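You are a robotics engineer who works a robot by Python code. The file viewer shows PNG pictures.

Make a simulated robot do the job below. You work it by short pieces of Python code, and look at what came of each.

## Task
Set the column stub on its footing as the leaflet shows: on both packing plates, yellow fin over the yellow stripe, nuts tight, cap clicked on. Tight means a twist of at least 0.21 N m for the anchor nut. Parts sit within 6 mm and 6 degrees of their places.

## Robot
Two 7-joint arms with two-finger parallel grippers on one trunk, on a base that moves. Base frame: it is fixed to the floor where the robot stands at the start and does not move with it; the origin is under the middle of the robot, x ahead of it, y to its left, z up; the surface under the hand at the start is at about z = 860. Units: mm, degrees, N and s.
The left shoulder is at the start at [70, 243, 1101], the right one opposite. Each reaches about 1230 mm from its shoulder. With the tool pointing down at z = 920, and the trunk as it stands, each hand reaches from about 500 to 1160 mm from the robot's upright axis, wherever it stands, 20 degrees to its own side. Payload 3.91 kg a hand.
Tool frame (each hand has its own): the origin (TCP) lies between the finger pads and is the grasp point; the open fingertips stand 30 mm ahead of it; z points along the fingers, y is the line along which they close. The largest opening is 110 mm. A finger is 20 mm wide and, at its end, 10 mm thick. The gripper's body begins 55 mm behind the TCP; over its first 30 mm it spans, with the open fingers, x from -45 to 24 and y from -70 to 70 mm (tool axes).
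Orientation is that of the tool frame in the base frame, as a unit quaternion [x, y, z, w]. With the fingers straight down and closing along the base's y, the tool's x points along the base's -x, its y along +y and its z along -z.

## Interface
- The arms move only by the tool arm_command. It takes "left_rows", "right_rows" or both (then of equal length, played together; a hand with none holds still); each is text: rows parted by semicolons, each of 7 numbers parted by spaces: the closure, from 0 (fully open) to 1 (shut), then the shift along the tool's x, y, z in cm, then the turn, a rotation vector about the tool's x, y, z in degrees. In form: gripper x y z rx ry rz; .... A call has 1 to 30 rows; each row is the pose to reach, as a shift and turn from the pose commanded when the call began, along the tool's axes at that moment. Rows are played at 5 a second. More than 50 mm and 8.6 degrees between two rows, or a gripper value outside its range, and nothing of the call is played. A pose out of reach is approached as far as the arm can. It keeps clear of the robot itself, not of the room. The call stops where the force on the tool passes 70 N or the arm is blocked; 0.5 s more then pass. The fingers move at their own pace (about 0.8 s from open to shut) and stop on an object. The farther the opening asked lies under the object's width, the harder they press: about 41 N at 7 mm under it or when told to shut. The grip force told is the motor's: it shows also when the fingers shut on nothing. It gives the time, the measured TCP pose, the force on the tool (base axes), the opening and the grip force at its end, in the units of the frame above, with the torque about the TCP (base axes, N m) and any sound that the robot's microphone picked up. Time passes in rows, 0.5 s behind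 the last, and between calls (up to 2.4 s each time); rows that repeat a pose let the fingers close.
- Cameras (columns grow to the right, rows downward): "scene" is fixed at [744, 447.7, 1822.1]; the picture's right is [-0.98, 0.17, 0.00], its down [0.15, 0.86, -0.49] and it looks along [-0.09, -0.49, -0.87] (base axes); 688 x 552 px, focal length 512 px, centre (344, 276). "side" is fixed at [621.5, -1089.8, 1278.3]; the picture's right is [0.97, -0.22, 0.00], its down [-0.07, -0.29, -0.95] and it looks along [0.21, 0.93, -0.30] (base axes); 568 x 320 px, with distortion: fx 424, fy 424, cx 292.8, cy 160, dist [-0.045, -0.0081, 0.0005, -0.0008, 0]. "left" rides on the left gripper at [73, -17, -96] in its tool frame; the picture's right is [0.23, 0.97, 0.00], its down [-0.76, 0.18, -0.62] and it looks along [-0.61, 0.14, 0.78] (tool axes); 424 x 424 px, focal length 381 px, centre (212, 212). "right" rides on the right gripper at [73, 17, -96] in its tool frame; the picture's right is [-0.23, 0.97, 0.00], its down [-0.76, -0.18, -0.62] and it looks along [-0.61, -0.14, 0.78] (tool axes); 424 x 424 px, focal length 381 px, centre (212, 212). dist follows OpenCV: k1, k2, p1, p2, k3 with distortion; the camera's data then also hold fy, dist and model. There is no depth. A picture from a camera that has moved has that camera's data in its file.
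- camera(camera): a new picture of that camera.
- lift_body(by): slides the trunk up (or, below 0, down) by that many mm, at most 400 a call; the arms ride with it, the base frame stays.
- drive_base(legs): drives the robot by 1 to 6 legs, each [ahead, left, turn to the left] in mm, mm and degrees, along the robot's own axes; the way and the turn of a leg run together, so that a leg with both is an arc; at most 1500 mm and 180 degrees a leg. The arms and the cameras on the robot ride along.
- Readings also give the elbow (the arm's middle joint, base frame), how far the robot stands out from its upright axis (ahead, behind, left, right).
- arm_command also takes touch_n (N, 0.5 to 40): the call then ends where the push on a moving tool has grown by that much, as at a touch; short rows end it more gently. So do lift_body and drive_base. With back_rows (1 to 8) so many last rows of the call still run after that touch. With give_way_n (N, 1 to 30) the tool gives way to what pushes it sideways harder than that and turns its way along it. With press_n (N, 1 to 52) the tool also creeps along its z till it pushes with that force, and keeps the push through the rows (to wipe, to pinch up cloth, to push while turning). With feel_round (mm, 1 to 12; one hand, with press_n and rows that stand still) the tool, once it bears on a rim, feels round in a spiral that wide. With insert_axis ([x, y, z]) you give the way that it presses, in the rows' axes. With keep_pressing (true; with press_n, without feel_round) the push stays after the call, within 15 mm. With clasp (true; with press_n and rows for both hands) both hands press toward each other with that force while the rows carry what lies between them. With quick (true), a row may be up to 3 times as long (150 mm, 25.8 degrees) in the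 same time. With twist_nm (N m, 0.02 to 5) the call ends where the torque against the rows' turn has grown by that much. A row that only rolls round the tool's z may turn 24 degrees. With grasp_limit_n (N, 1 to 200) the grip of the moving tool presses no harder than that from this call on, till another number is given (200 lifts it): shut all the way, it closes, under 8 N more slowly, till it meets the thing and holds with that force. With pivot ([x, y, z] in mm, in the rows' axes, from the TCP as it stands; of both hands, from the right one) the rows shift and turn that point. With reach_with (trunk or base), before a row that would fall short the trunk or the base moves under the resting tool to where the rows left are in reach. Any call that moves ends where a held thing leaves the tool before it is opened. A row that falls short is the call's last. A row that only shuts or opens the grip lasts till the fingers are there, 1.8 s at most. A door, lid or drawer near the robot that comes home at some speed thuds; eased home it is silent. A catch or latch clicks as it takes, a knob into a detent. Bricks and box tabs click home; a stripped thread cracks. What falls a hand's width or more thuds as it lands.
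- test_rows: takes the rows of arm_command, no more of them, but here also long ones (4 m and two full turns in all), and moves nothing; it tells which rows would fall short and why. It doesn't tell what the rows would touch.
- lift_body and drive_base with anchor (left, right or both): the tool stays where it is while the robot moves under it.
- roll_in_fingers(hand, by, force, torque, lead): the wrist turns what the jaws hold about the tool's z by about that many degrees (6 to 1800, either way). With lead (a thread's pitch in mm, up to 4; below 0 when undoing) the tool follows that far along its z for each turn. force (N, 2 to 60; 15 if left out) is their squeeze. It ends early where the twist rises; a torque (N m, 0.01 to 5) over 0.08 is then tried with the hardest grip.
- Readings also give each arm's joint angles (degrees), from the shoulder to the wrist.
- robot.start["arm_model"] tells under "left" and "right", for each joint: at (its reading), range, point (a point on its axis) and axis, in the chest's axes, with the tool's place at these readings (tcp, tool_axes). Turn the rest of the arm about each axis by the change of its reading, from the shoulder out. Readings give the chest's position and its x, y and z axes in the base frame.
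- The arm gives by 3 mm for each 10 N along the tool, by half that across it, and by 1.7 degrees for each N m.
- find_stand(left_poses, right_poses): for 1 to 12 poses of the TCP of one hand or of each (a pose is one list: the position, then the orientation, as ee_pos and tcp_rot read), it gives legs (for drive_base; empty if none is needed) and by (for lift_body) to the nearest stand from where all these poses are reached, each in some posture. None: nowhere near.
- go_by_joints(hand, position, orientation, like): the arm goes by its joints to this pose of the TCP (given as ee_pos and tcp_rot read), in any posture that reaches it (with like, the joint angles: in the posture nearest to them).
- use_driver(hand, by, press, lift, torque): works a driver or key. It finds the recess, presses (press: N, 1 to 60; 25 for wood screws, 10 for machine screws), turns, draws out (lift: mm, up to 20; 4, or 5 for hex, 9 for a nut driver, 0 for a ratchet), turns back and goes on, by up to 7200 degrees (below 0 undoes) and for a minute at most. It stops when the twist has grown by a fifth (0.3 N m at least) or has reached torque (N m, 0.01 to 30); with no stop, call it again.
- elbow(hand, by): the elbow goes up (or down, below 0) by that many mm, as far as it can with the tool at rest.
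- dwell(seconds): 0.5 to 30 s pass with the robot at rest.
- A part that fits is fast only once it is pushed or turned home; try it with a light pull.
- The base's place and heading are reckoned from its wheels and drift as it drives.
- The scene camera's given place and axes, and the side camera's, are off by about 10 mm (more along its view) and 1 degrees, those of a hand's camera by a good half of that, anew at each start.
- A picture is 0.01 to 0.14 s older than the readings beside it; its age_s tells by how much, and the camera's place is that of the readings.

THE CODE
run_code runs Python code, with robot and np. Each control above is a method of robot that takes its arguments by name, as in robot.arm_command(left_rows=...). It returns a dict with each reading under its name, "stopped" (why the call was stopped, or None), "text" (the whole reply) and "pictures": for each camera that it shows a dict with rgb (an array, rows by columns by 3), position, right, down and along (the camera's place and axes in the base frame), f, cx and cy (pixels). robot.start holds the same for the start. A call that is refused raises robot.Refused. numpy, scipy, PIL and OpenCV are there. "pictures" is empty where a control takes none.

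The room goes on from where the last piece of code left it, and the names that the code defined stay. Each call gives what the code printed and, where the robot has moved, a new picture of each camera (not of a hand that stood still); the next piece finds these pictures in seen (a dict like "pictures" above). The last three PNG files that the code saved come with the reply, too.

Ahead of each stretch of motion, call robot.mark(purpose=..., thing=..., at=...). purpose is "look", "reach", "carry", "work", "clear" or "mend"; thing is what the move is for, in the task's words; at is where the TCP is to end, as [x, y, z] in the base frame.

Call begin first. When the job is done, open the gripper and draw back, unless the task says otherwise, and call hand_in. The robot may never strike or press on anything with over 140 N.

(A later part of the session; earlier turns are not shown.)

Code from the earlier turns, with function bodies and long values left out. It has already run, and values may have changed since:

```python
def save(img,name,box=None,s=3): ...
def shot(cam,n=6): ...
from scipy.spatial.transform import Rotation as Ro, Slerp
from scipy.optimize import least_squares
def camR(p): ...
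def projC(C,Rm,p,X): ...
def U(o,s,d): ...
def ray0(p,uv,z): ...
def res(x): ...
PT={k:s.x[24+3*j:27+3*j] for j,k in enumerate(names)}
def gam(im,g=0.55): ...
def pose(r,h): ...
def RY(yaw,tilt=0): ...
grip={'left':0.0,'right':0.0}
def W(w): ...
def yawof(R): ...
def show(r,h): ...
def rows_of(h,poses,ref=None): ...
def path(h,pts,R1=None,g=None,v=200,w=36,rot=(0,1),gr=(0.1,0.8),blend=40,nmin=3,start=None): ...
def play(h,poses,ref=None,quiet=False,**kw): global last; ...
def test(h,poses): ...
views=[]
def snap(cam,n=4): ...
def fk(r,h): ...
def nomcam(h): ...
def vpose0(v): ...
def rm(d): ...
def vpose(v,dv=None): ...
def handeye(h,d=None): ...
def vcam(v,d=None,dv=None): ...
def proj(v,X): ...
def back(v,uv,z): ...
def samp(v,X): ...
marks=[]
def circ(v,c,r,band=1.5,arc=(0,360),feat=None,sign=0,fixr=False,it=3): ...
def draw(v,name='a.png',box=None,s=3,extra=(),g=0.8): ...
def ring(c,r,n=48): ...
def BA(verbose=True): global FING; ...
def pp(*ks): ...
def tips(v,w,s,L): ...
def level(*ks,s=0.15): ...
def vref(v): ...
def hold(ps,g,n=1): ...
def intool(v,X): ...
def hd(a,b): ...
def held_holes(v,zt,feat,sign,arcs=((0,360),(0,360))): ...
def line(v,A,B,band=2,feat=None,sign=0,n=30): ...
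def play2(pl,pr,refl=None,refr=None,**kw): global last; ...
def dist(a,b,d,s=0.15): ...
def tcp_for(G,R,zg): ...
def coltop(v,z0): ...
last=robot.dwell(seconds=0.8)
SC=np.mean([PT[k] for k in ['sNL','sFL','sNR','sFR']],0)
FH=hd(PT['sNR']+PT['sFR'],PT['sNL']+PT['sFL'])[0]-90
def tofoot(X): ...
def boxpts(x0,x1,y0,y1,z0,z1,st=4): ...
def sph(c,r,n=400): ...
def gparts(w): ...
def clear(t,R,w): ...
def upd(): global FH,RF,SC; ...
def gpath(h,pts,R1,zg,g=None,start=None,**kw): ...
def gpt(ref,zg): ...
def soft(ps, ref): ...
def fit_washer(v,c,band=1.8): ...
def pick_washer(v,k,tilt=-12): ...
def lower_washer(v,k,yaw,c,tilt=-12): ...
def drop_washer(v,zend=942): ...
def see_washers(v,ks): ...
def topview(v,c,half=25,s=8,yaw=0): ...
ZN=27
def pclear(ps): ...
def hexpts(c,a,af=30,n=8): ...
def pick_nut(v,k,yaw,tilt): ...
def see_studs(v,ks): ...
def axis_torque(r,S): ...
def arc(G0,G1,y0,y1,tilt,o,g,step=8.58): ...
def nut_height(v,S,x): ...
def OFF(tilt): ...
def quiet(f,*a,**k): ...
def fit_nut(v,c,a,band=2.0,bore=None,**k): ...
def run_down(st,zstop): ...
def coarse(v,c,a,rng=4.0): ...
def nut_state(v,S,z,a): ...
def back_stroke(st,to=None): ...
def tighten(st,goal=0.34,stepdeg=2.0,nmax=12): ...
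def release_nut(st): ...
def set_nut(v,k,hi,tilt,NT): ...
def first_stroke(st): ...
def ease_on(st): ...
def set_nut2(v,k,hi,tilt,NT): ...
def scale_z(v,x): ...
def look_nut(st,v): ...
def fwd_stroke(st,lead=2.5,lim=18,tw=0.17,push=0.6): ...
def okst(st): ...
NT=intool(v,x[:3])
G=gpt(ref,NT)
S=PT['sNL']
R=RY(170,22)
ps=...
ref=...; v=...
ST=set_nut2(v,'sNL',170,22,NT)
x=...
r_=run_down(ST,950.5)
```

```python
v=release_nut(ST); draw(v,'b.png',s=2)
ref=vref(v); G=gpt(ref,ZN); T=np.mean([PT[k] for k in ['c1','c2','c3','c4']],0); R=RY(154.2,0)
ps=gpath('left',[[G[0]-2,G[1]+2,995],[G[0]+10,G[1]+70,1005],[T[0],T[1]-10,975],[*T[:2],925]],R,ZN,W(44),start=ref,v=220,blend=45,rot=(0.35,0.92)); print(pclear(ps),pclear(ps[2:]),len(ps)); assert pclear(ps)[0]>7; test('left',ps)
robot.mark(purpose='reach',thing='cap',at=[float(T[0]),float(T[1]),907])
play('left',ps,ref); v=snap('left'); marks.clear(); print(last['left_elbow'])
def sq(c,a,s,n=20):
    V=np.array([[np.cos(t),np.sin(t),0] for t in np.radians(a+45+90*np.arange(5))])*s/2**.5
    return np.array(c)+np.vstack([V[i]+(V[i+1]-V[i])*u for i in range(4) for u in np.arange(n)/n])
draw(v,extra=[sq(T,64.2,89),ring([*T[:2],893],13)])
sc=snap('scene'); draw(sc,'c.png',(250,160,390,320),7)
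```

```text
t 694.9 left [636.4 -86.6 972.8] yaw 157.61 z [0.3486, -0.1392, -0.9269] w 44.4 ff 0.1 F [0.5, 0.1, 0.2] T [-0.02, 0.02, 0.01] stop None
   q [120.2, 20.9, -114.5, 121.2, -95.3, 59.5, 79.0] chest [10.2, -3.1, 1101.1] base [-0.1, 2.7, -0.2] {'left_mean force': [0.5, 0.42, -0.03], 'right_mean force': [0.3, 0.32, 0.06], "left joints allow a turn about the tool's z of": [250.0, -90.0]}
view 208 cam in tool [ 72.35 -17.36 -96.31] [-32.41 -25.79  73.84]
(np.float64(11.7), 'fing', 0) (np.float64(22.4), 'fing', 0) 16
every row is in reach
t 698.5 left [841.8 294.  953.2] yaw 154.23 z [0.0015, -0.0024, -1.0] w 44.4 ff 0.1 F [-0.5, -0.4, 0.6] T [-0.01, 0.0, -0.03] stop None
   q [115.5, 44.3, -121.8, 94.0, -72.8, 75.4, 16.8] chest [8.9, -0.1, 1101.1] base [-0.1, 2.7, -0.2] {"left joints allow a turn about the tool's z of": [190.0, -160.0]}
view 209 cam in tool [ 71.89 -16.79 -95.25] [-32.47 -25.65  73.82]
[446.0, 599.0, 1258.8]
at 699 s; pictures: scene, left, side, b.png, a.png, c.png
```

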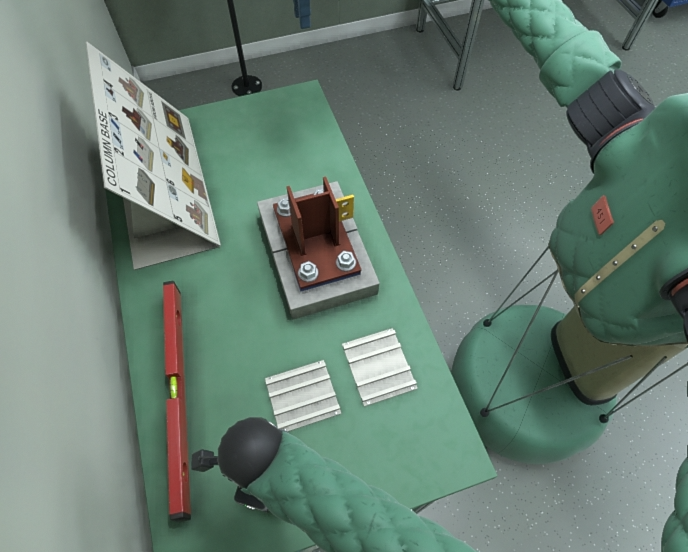

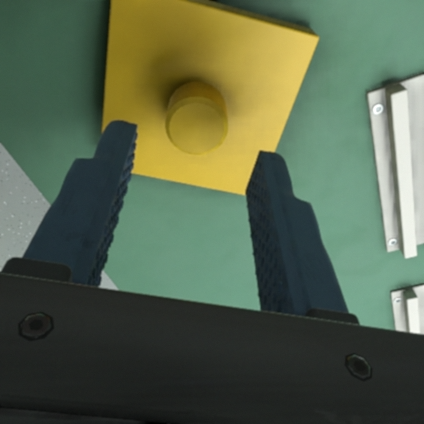

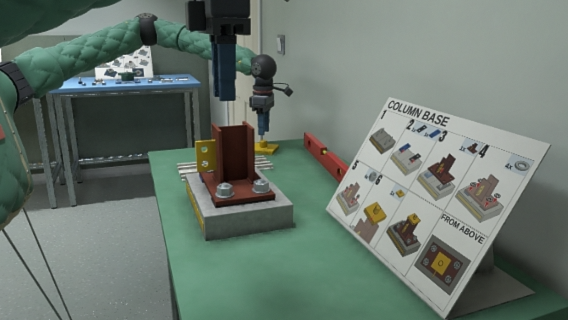

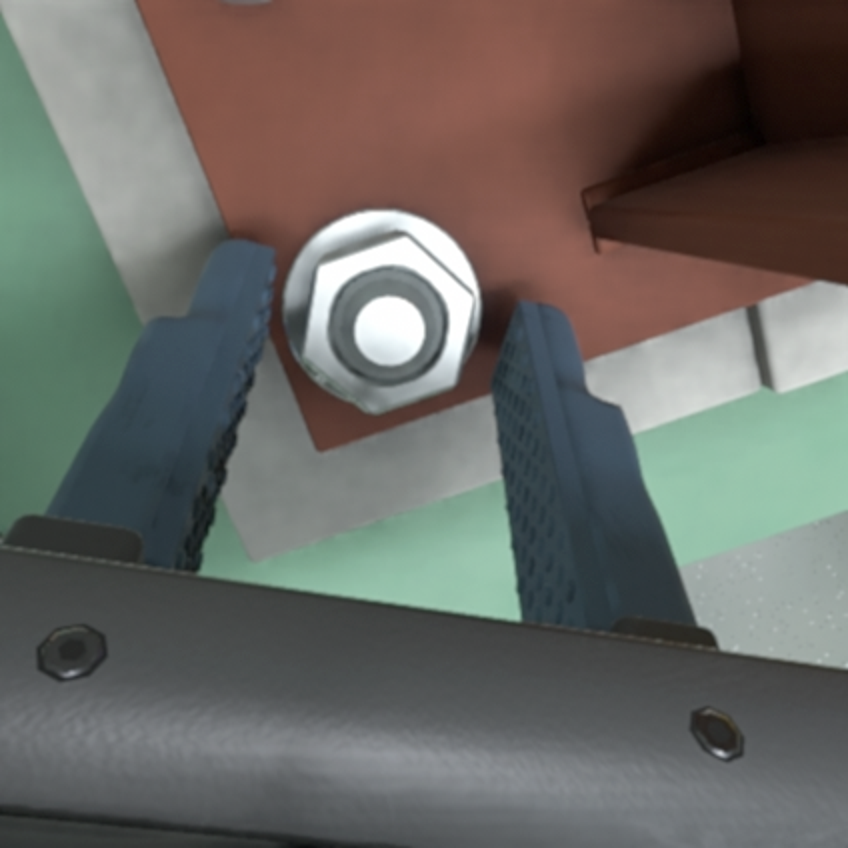

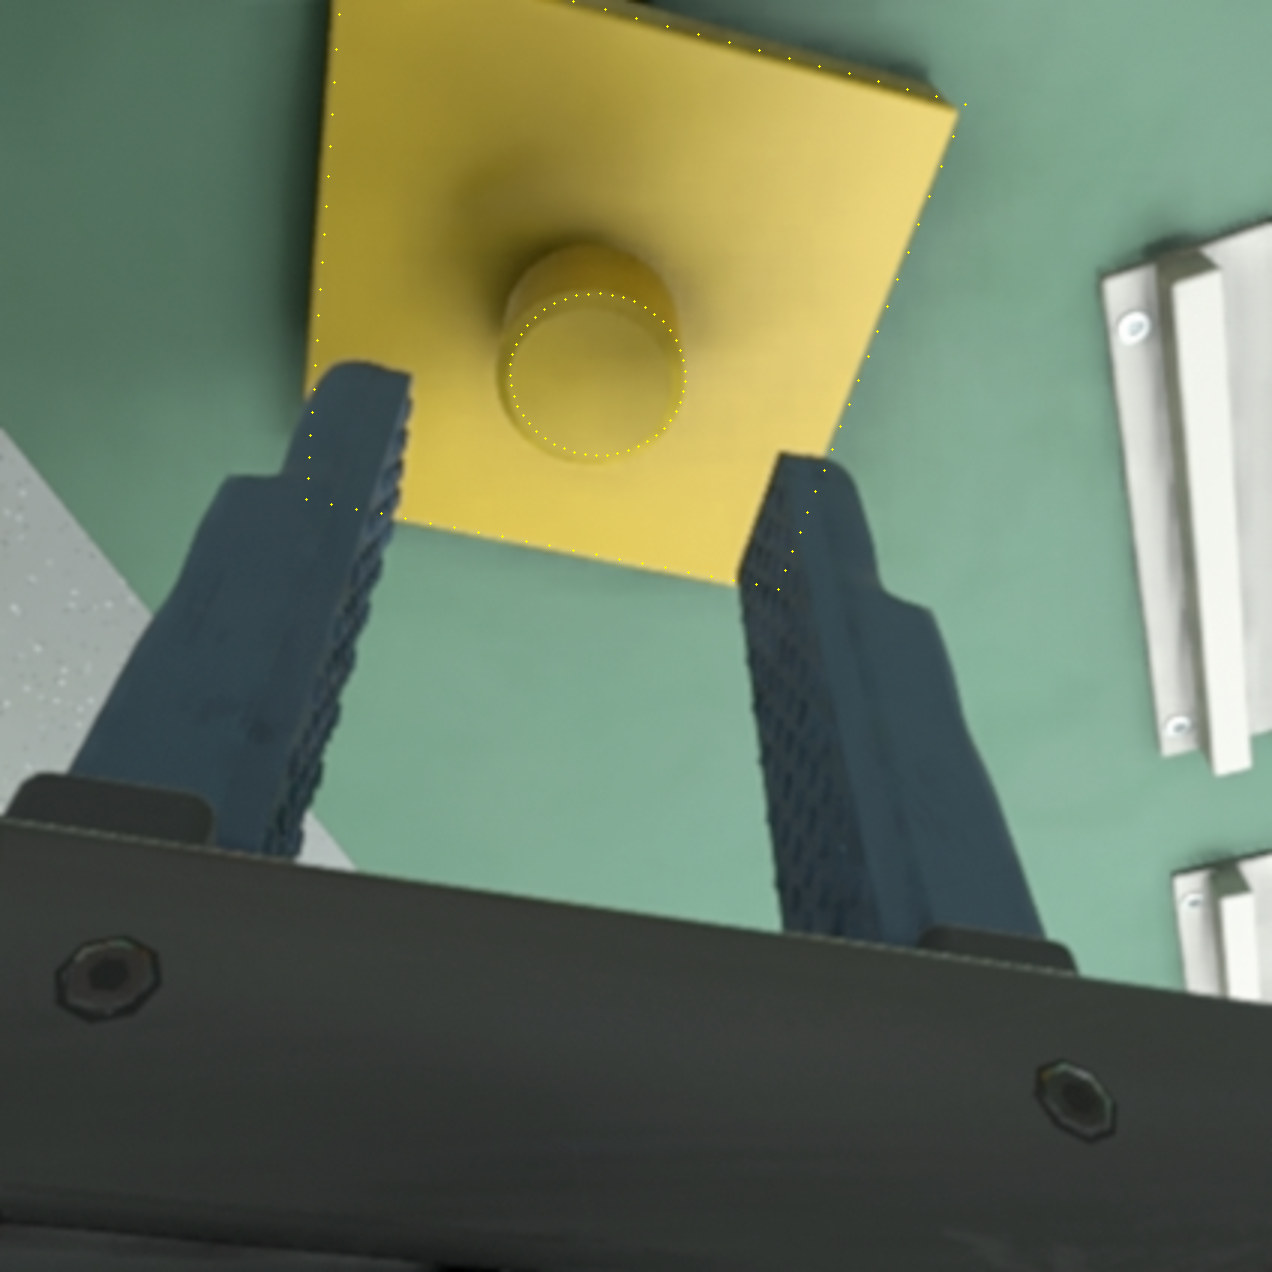

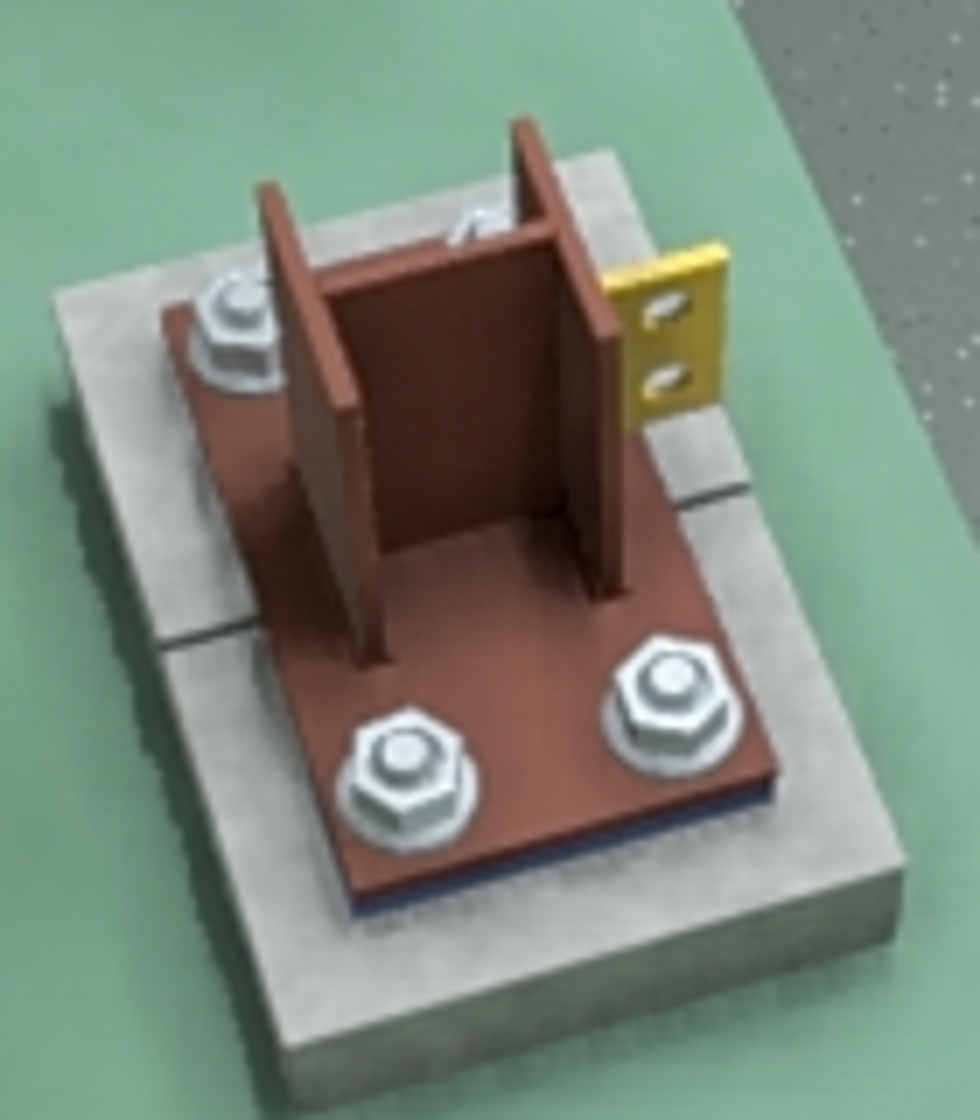

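```python
print(T, grip)
print(last['text'])
print(vref(v)[0], yawof(vref(v)[1]))
marks.clear()
k=circ(v,[T[0],T[1],894],13.8,band=3)
print(k)
draw(v,'a.png',s=2.5,extra=[sq(T,64.2,89)])
print({k:np.round(PT[k],1) for k in PT})
```

```text
[840.82 292.82 872.96] {'left': np.float64(0.6), 'right': np.float64(0.7454545454545455)}
time_s: 698.5
left_ee_pos: [841.8, 294.0, 953.2]
left_tcp_rot: [0.975, -0.223, 0.001, 0.001]
left_force: [-0.5, -0.4, 0.6]
left_wrist_torque: [-0.01, 0.0, -0.03]
left_gripper_width: 44.4
left_finger_force: 0.1
left_joint angles: [115.5, 44.3, -121.8, 94.0, -72.8, 75.4, 16.8]
left_elbow: [446.0, 599.0, 1258.8]
right_ee_pos: [658.6, -520.0, 1212.9]
right_tcp_rot: [0.998, 0.071, 0.001, -0.002]
right_force: [1.0, -0.1, 1.0]
right_wrist_torque: [-0.01, 0.03, -0.02]
right_gripper_width: 27.8
right_finger_force: 0.1
right_joint angles: [125.2, 71.4, -98.7, 102.6, -73.4, 111.2, 25.3]
right_elbow: [240.9, -743.7, 1216.4]
left joints allow a turn about the tool's z of: [190.0, -160.0]
trunk travel left (down, up): [-547.0, 393.0]
robot x, y, heading: [-0.1, 2.7, -0.2]
stands out: [939.0, 270.0, 695.0, 829.0]
chest position: [8.9, -0.1, 1101.1]
chest axes: [[1.0, 0.0001, -0.0088], [-0.0001, 1.0, 0.0014], [0.0088, -0.0014, 1.0]]
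[841.44 294.02 952.8 ] 154.2593629402243
(array([841.02, 293.92, 894.  ]), np.float64(13.997054059057191), np.float64(0.08694590786743106), 87)
{'bF': array([666.1,  78.7, 883.6]), 'bN': array([586.6,  69.8, 883.6]), 'bcFL': array([687.8, 105.1, 883.6]), 'bcFR': array([693.1,  58. , 883.6]), 'bcNR': array([565.3,  43.9, 883.6]), 'c1': array([861. , 233.8, 873. ]), 'c2': array([781.4, 271.4, 872.9]), 'c3': array([820.5, 352.6, 873. ]), 'c4': array([900.4, 313.5, 873. ]), 'fFL': array([771.5, -17.8, 908.3]), 'fFR': array([ 810.3, -293.2,  915.1]), 'fNL': array([584.7, -44.3, 908.4]), 'fNR': array([ 624. , -320.4,  915.1]), 'fmid': array([ 791.1, -156. ,  915.1]), 'h1': array([ 838. , -500.4,  869.8]), 'h2': array([ 800.2, -430. ,  869.8]), 'h3': array([ 650.4, -510.3,  869.8]), 'kF': array([651. , 157.7, 877.4]), 'kcFL': array([671.7, 184.9, 877.5]), 'kcFR': array([678.1, 138.2, 877.5]), 'kcNL': array([544.4, 166.8, 877.4]), 'knob': array([839.8, 293.3, 894.1]), 'n1': array([934.9, -73. , 875.7]), 'n2': array([920.8, -10.1, 875.7]), 'n3': array([862.8,  48.5, 875.7]), 'n4': array([692. , 258.9, 875.7]), 'p1': array([ 871.3, -510.2,  869.8]), 'p2': array([ 809.6, -397.5,  869.8]), 'p3': array([ 617.6, -502.2,  869.8]), 'sFL': array([725.7, -79.4, 958.4]), 'sFR': array([ 749.5, -247.8,  958.3]), 'sNL': array([646.5, -90.7, 958.4]), 'sNR': array([ 670.3, -259. ,  958.3]), 't1': array([ 798.1, -520.9, 1000.1]), 't2': array([ 760.2, -452. , 1000.1]), 't3': array([ 690.4, -489.8, 1000.1]), 'wFL': array([800.5, 180. , 876. ]), 'wFR': array([809.2, 118.5, 876. ]), 'wNL': array([739.1, 171.1, 876. ]), 'wNR': array([747.8, 110. , 876. ]), 'kN': array([571.8, 146.5, 877.4]), 'rk1': array([723. ,  81.2, 861.5]), 'h4': array([ 688.2, -580.8,  869.8]), 'qFR': array([ 776. , -268.9,  931.4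]), 'qNR': array([ 649.7, -287. ,  931.4]), 'uFL': array([ 731.1, -124.2, 1062.2]), 'uFR': array([ 742.5, -203.4, 1062.2]), 'uNL': array([ 652.7, -134.7, 1062.2]), 'uNR': array([ 664. , -213.3, 1062.2]), 'qFL': array([746. , -52.3, 929.5]), 'L1': array([ 905.8, -227.5,  864.8]), 'L2': array([1056.7, -202.3, 1125.4]), 'L3': array([1114.1, -619.9, 1126.2]), 'L4': array([ 965.2, -641.8,  865.3])}
at 699 s; pictures: a.png
```

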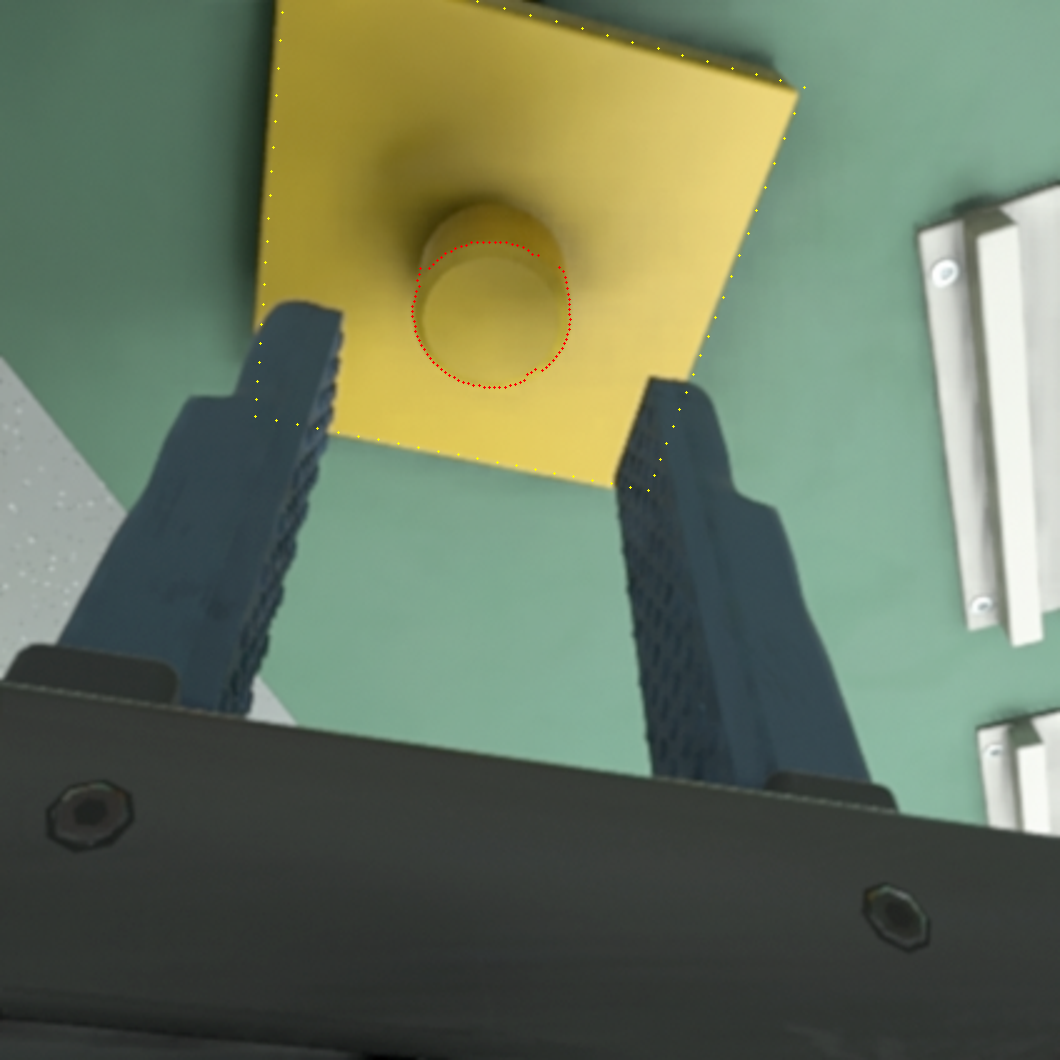

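```python
marks.clear()
def ed(v,uvA,uvB,z,**kw):
    A,B=back(v,np.array([uvA,uvB])/2.5,z)
    return line(v,A,B,**kw)
z=873
E=[ed(v,(276,10),(257,300),z,feat=[1,0,-0.3]),ed(v,(470,3),(785,91),z,feat=[1,0,-0.3]),ed(v,(795,105),(692,370),z,feat=[1,0,-0.3]),ed(v,(340,434),(605,486),z,feat=[1,0,-0.3])]
a=np.radians(64.2); ex=np.array([np.cos(a),np.sin(a),0]); ey=np.array([-np.sin(a),np.cos(a),0])
for A,B in E: print(np.degrees(np.arctan2(*(B-A)[[1,0]]))%90,((A+B)/2-T)@ex,((A+B)/2-T)@ey)
print(circ(v,[841,293.9,894],12.3,band=0.8))
draw(v,'a.png',s=2.5)
```

```text
63.78778962906924 45.64389570316467 -9.299809250969743
63.7883215514488 -13.43714187182843 -43.807490583914365
63.75170729940115 -43.76995175328201 -14.456244555815832
63.66579451220622 -4.034346624029854 45.3498655740485
(array([839.61, 294.48, 894.  ]), np.float64(12.49449591628346), np.float64(0.16407936225039244), 90)
at 699 s; pictures: a.png
```

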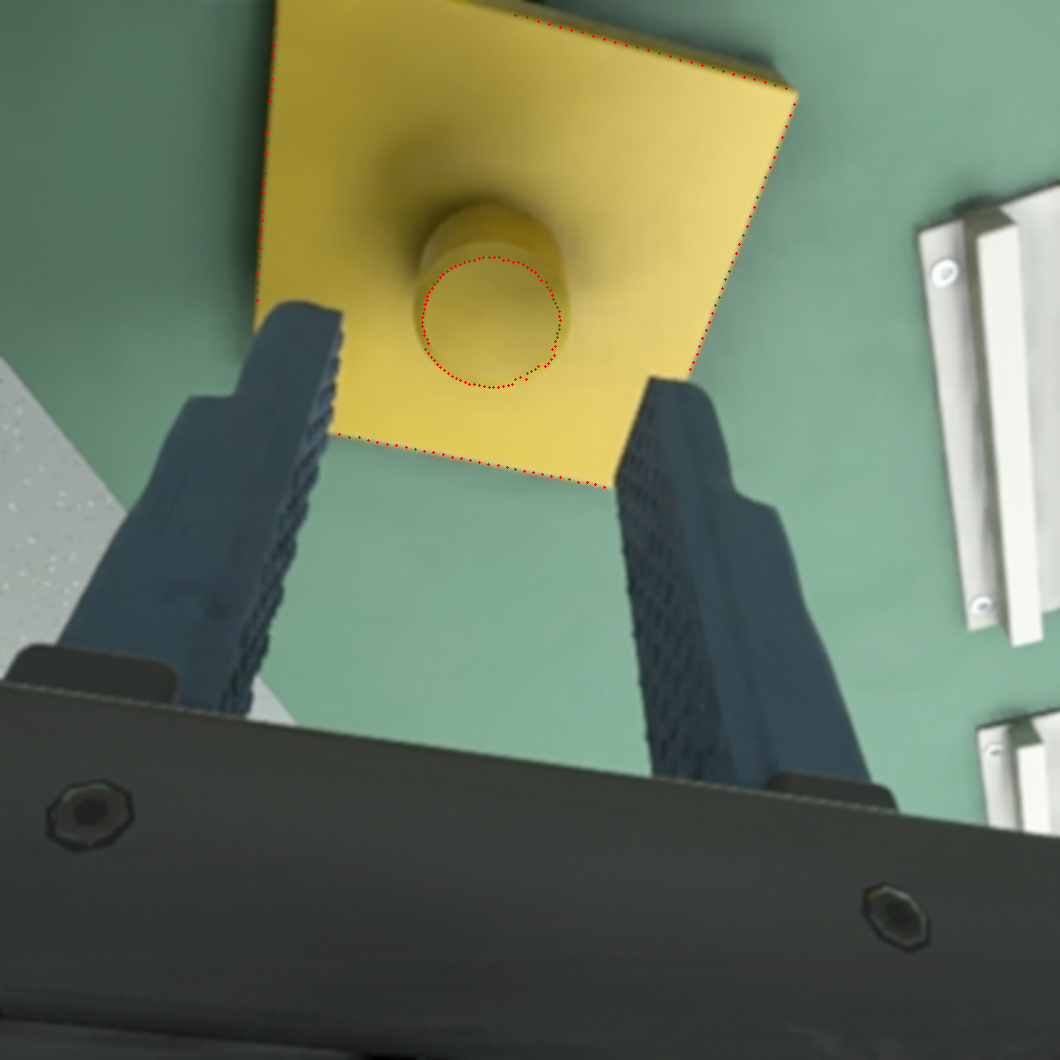

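```python
T=np.array([840.54,294.0,873.])
ref=vref(v)
G=np.array([T[0],T[1],906.7])
ps=path('left',[G],RY(153.75),W(40),v=90,start=ref)
ps=hold(ps,1.0)
robot.mark(purpose='reach',thing='cap',at=[float(x) for x in G])
play('left',ps,ref)
ref=(G,RY(153.75))
v=snap('left'); draw(v,'a.png',s=2.5,extra=[sq(T,63.75,89.2)])
```

```text
t 700.4 left [839.9 291.6 905.9] yaw 153.76 z [-0.0039, 0.0009, -1.0] w 26.6 ff 40.8 F [1.3, 0.2, 1.0] T [-0.05, -0.01, -0.03] stop None
   q [112.3, 44.3, -122.2, 94.4, -75.1, 72.9, 17.2] chest [8.8, -0.3, 1101.1] base [-0.1, 2.7, -0.2] {"left joints allow a turn about the tool's z of": [190.0, -160.0]}
view 211 cam in tool [ 72.36 -18.15 -96.3 ] [-32.38 -25.7   73.83]
at 700 s; pictures: scene, left, side, a.png
```

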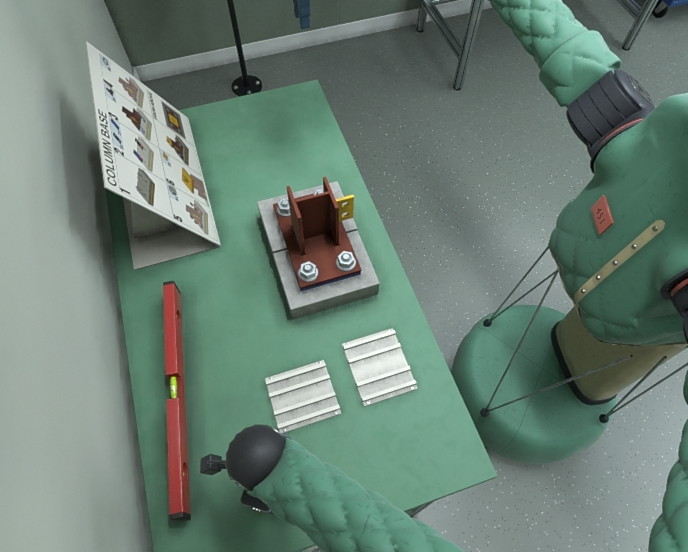

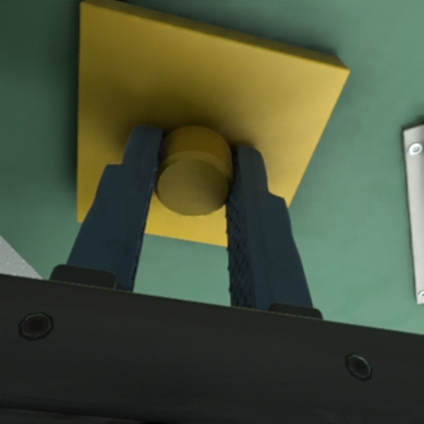

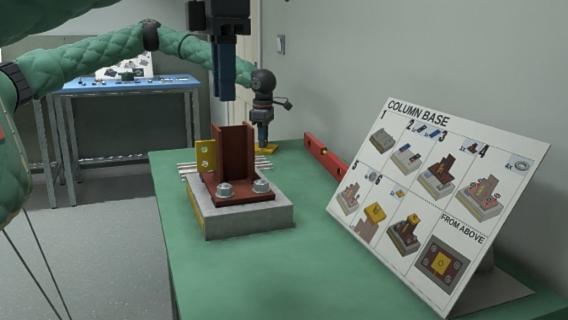

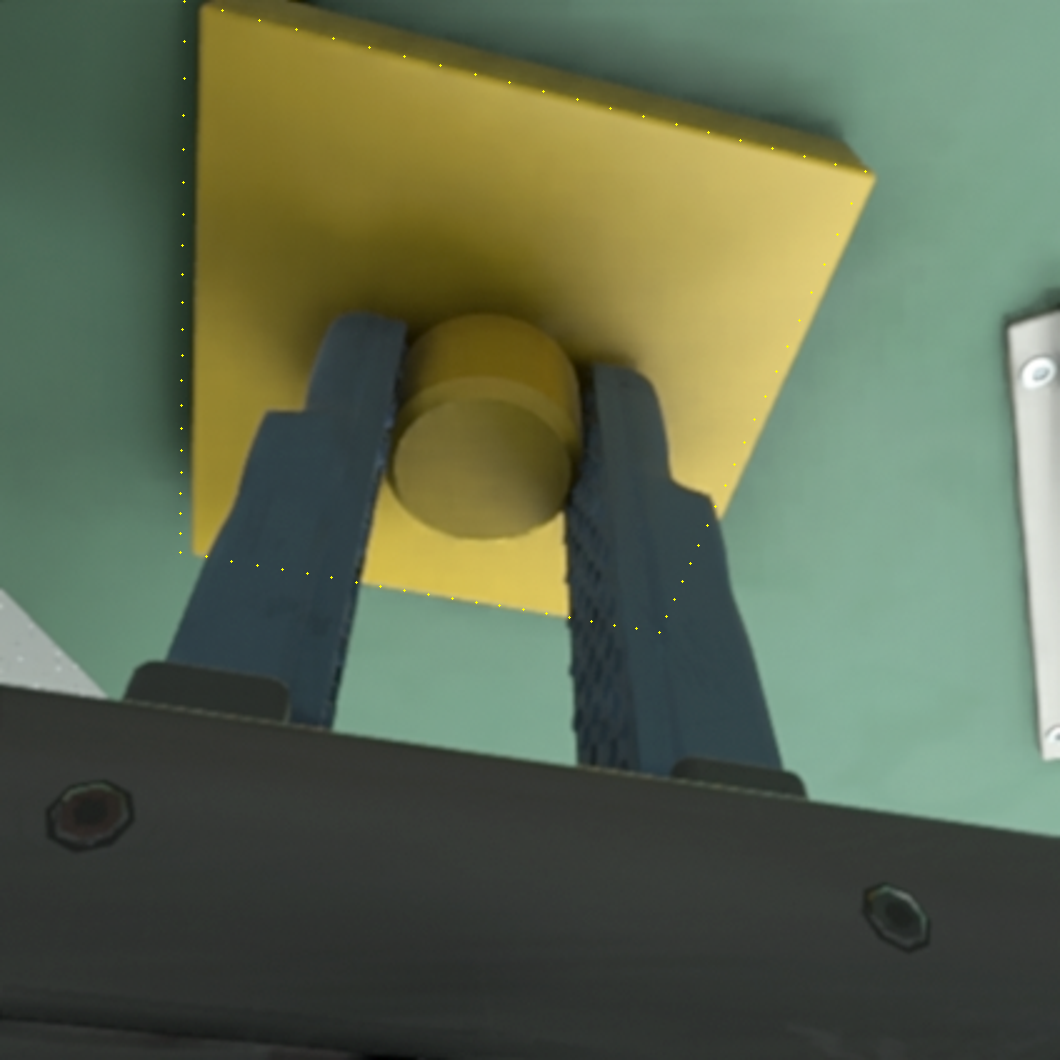

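```python
def capfit(v,x0=None,side=89.2):
    # cap top face pose in the tool frame: x,y,z,rx,ry,rz
    t,R=vref(v)
    x=np.array(x0 if x0 is not None else [0,0,33,0,0,0],float)
    segs=[((1,-0.9),(1,0.9)),((0.9,-1),(-0.9,-1)),((0.9,1),(-0.3,1)),((-1,-0.2),(-1,0.5))]
    def X(x,ab): 
        return t+R.apply(x[:3]+Ro.from_rotvec(x[3:6],degrees=True).apply(np.array([ab[0],ab[1],0])*side/2))
    for it,band in enumerate((2,1.2)):
        marks.clear()
        obs=[proj(v,np.array(line(v,X(x,a),X(x,b),band=band,feat=[1,0,-0.3]))) for a,b in segs]
        def res(x):
            r=[]
            for (a,b),o in zip(segs,obs):
                p=proj(v,[X(x,a),X(x,b)]); d=p[1]-p[0]; n=np.array([-d[1],d[0]])/np.linalg.norm(d)
                r+=list((o-p[0])@n)
            return np.r_[r,0.1*x[3:5]]
        f=least_squares(res,x); x=f.x
    return x,f.fun
xc,r=capfit(v); print(xc,r); print(vref(v)[0],yawof(vref(v)[1]))
draw(v,'a.png',s=2.5)
H=np.array([SC[0],SC[1],1121.])
ps=path('left',[[835,285,1000],[760,40,1150],[H[0]+5,H[1]+20,1150],H],RY(180+FH),1.0,v=230,blend=90,rot=(0.15,0.85),start=ref)
ps=soft(ps,ref)
print(len(ps)); print(np.array([p[0] for p in ps]))
test('left',ps)
```

```text
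[-0.31 -0.05 33.05 -0.19  0.17 -0.03] [-0.03  0.01  0.02 -0.07 -0.02  0.06  0.05  0.   -0.02  0.02]
[840.1  292.21 906.  ] 153.77008966086314
19
[[ 840.54  294.    908.2 ]
 [ 840.25  293.52  911.66]
 [ 839.36  292.09  926.53]
 [ 837.89  289.7   951.31]
 [ 833.76  278.91  983.91]
 [ 824.79  251.16 1016.13]
 [ 813.94  216.18 1042.02]
 [ 802.61  179.18 1064.79]
 [ 791.26  142.13 1087.47]
 [ 779.89  104.98 1109.98]
 [ 768.     66.   1128.72]
 [ 755.52   24.93 1141.77]
 [ 742.69  -17.5  1148.66]
 [ 729.73  -60.44 1150.  ]
 [ 717.18 -102.23 1149.02]
 [ 707.28 -135.51 1145.46]
 [ 700.86 -157.79 1137.08]
 [ 698.68 -166.42 1125.07]
 [ 697.98 -169.22 1121.  ]]
every row is in reach
at 700 s; pictures: scene, side, a.png
```

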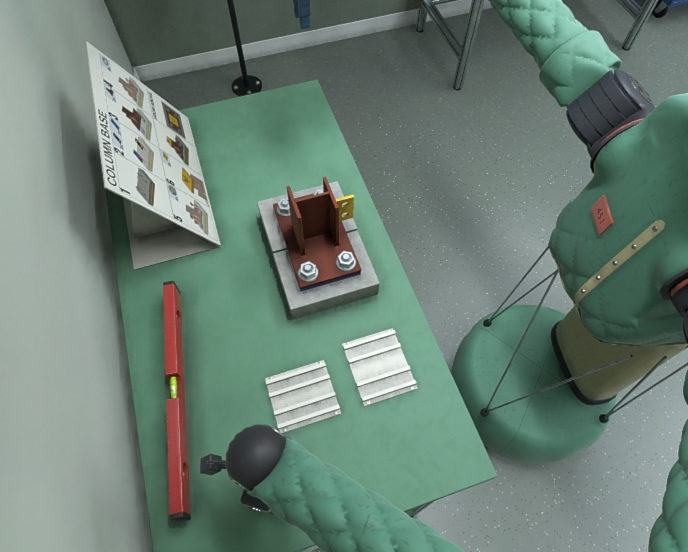

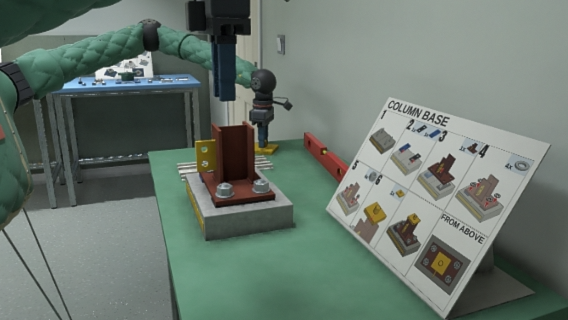

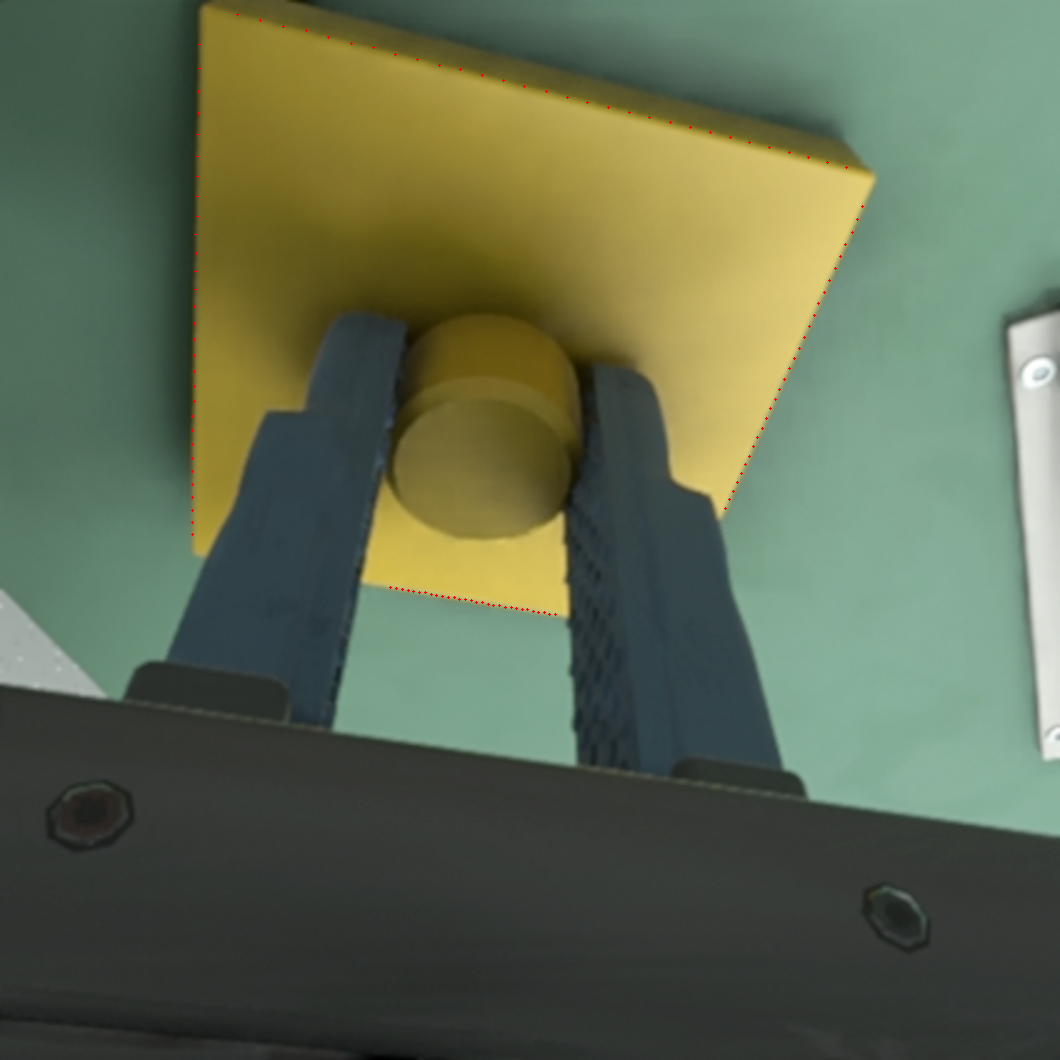

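```python
H=np.array([SC[0],SC[1],1138.])
ref=vref(v)
ps=path('left',[[836,286,990],[760,40,1150],H],RY(180+FH),1.0,v=230,blend=110,rot=(0.15,0.85),start=ref)
ps=soft(ps,ref)
robot.mark(purpose='carry',thing='cap',at=[float(x) for x in H])
play('left',ps,ref)
v=snap('left')
xc,r=capfit(v,xc); print(xc,r); print(vref(v)[0],yawof(vref(v)[1]), vref(v)[1].apply([0,0,1]))
draw(v,'a.png',s=2.5,extra=[sq([SC[0],SC[1],1062.2],FH,80)])
```

```text
t 704.6 left [ 697.3 -168.1 1135.7] yaw -171.98 z [-0.004, -0.0003, -1.0] w 26.6 ff 41.5 F [0.8, -0.2, -0.1] T [0.0, 0.01, -0.02] stop None
   q [128.1, 9.2, -111.5, 92.5, -52.2, 76.7, 79.5] chest [10.8, -5.7, 1101.3] base [-0.1, 2.7, -0.2] {"left joints allow a turn about the tool's z of": [260.0, -120.0]}
view 212 cam in tool [ 73.37 -16.7  -96.19] [-32.49 -25.78  73.86]
[-0.49 -0.22 33.86 -0.46 -0.66 -0.05] [-0.03  0.15 -0.02  0.19  0.2  -0.42 -0.   -0.24 -0.05 -0.07]
[ 697.62 -168.16 1135.82] -171.99310888453854 [-0. -0. -1.]
at 705 s; pictures: scene, left, side, a.png
```

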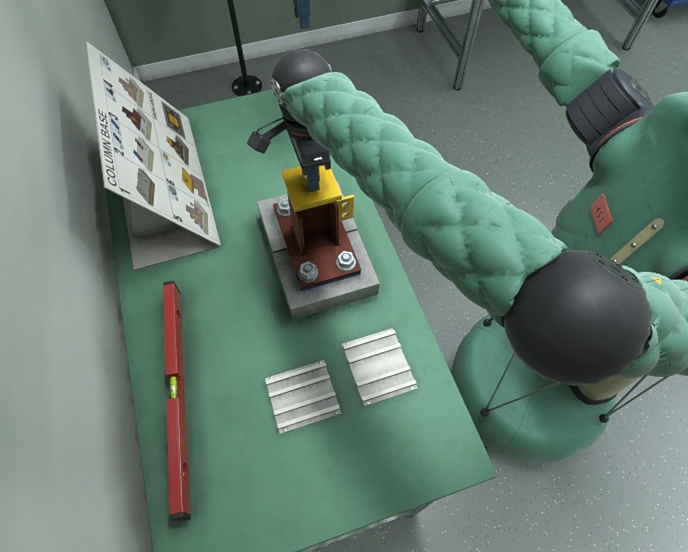

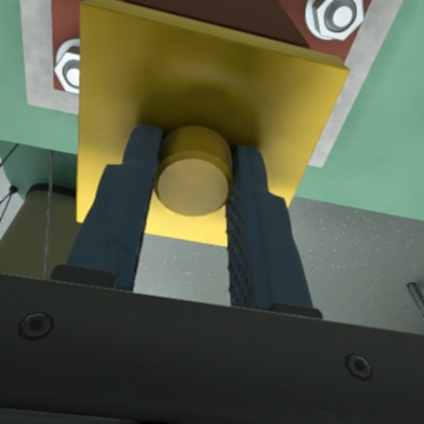

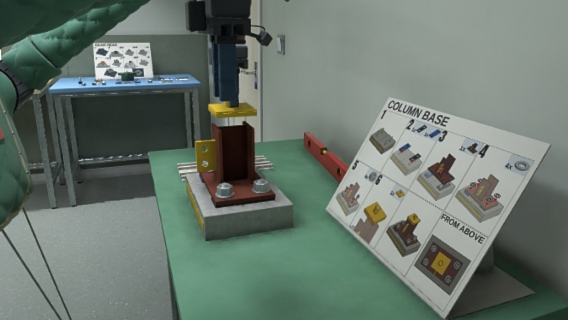

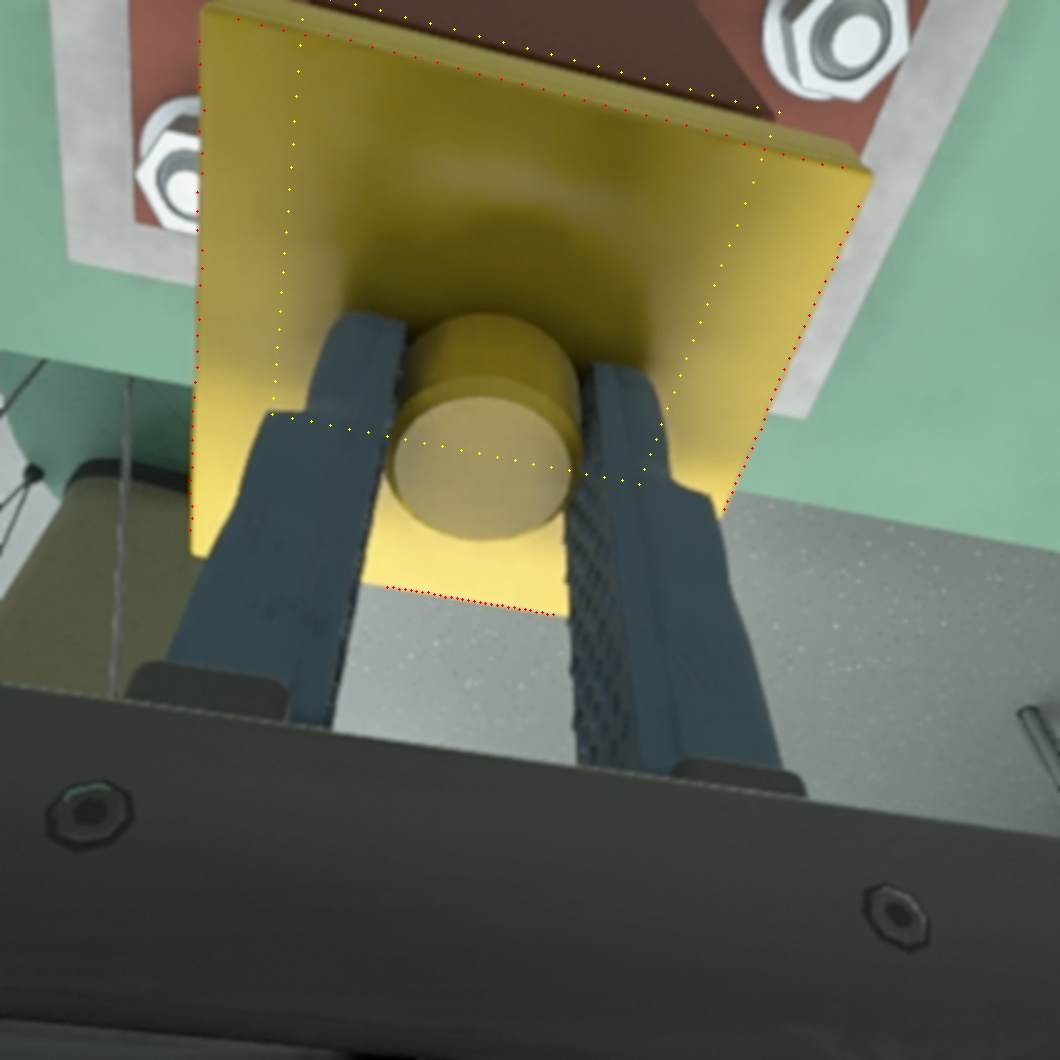

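```python
marks.clear()
print(SC,FH)
a=np.radians(FH); ex=np.array([np.cos(a),np.sin(a),0]); ey=np.array([-np.sin(a),np.cos(a),0])
C=np.array([SC[0],SC[1],1062.2])
ext=[sq(C,FH,80)]+[np.array([C+40*ex+s*40*ey-[0,0,d] for d in range(0,130,4)]) for s in (-1,1)]+[ring(PT[k],8) for k in ('sFL','sFR','sNL','sNR')]
t,R=vref(v)
ext.append(t+R.apply(sq([xc[0],xc[1],xc[2]+13],0,89.2)))
draw(v,'a.png',box=(250,0,400,90),s=8,extra=ext,g=0.6)
draw(v,'b.png',box=(20,0,170,110),s=8,extra=ext,g=0.6)
vs=snap('side',8)
draw(vs,'c.png',box=(190,85,280,155),s=12,extra=ext[:3]+ext[-1:],g=0.7)
print(vcam(v)[0])
```

```text
[ 697.98 -169.22  958.34] 8.055744626348883
[ 770.53 -146.19 1232.63]
at 705 s; pictures: a.png, b.png, c.png
```

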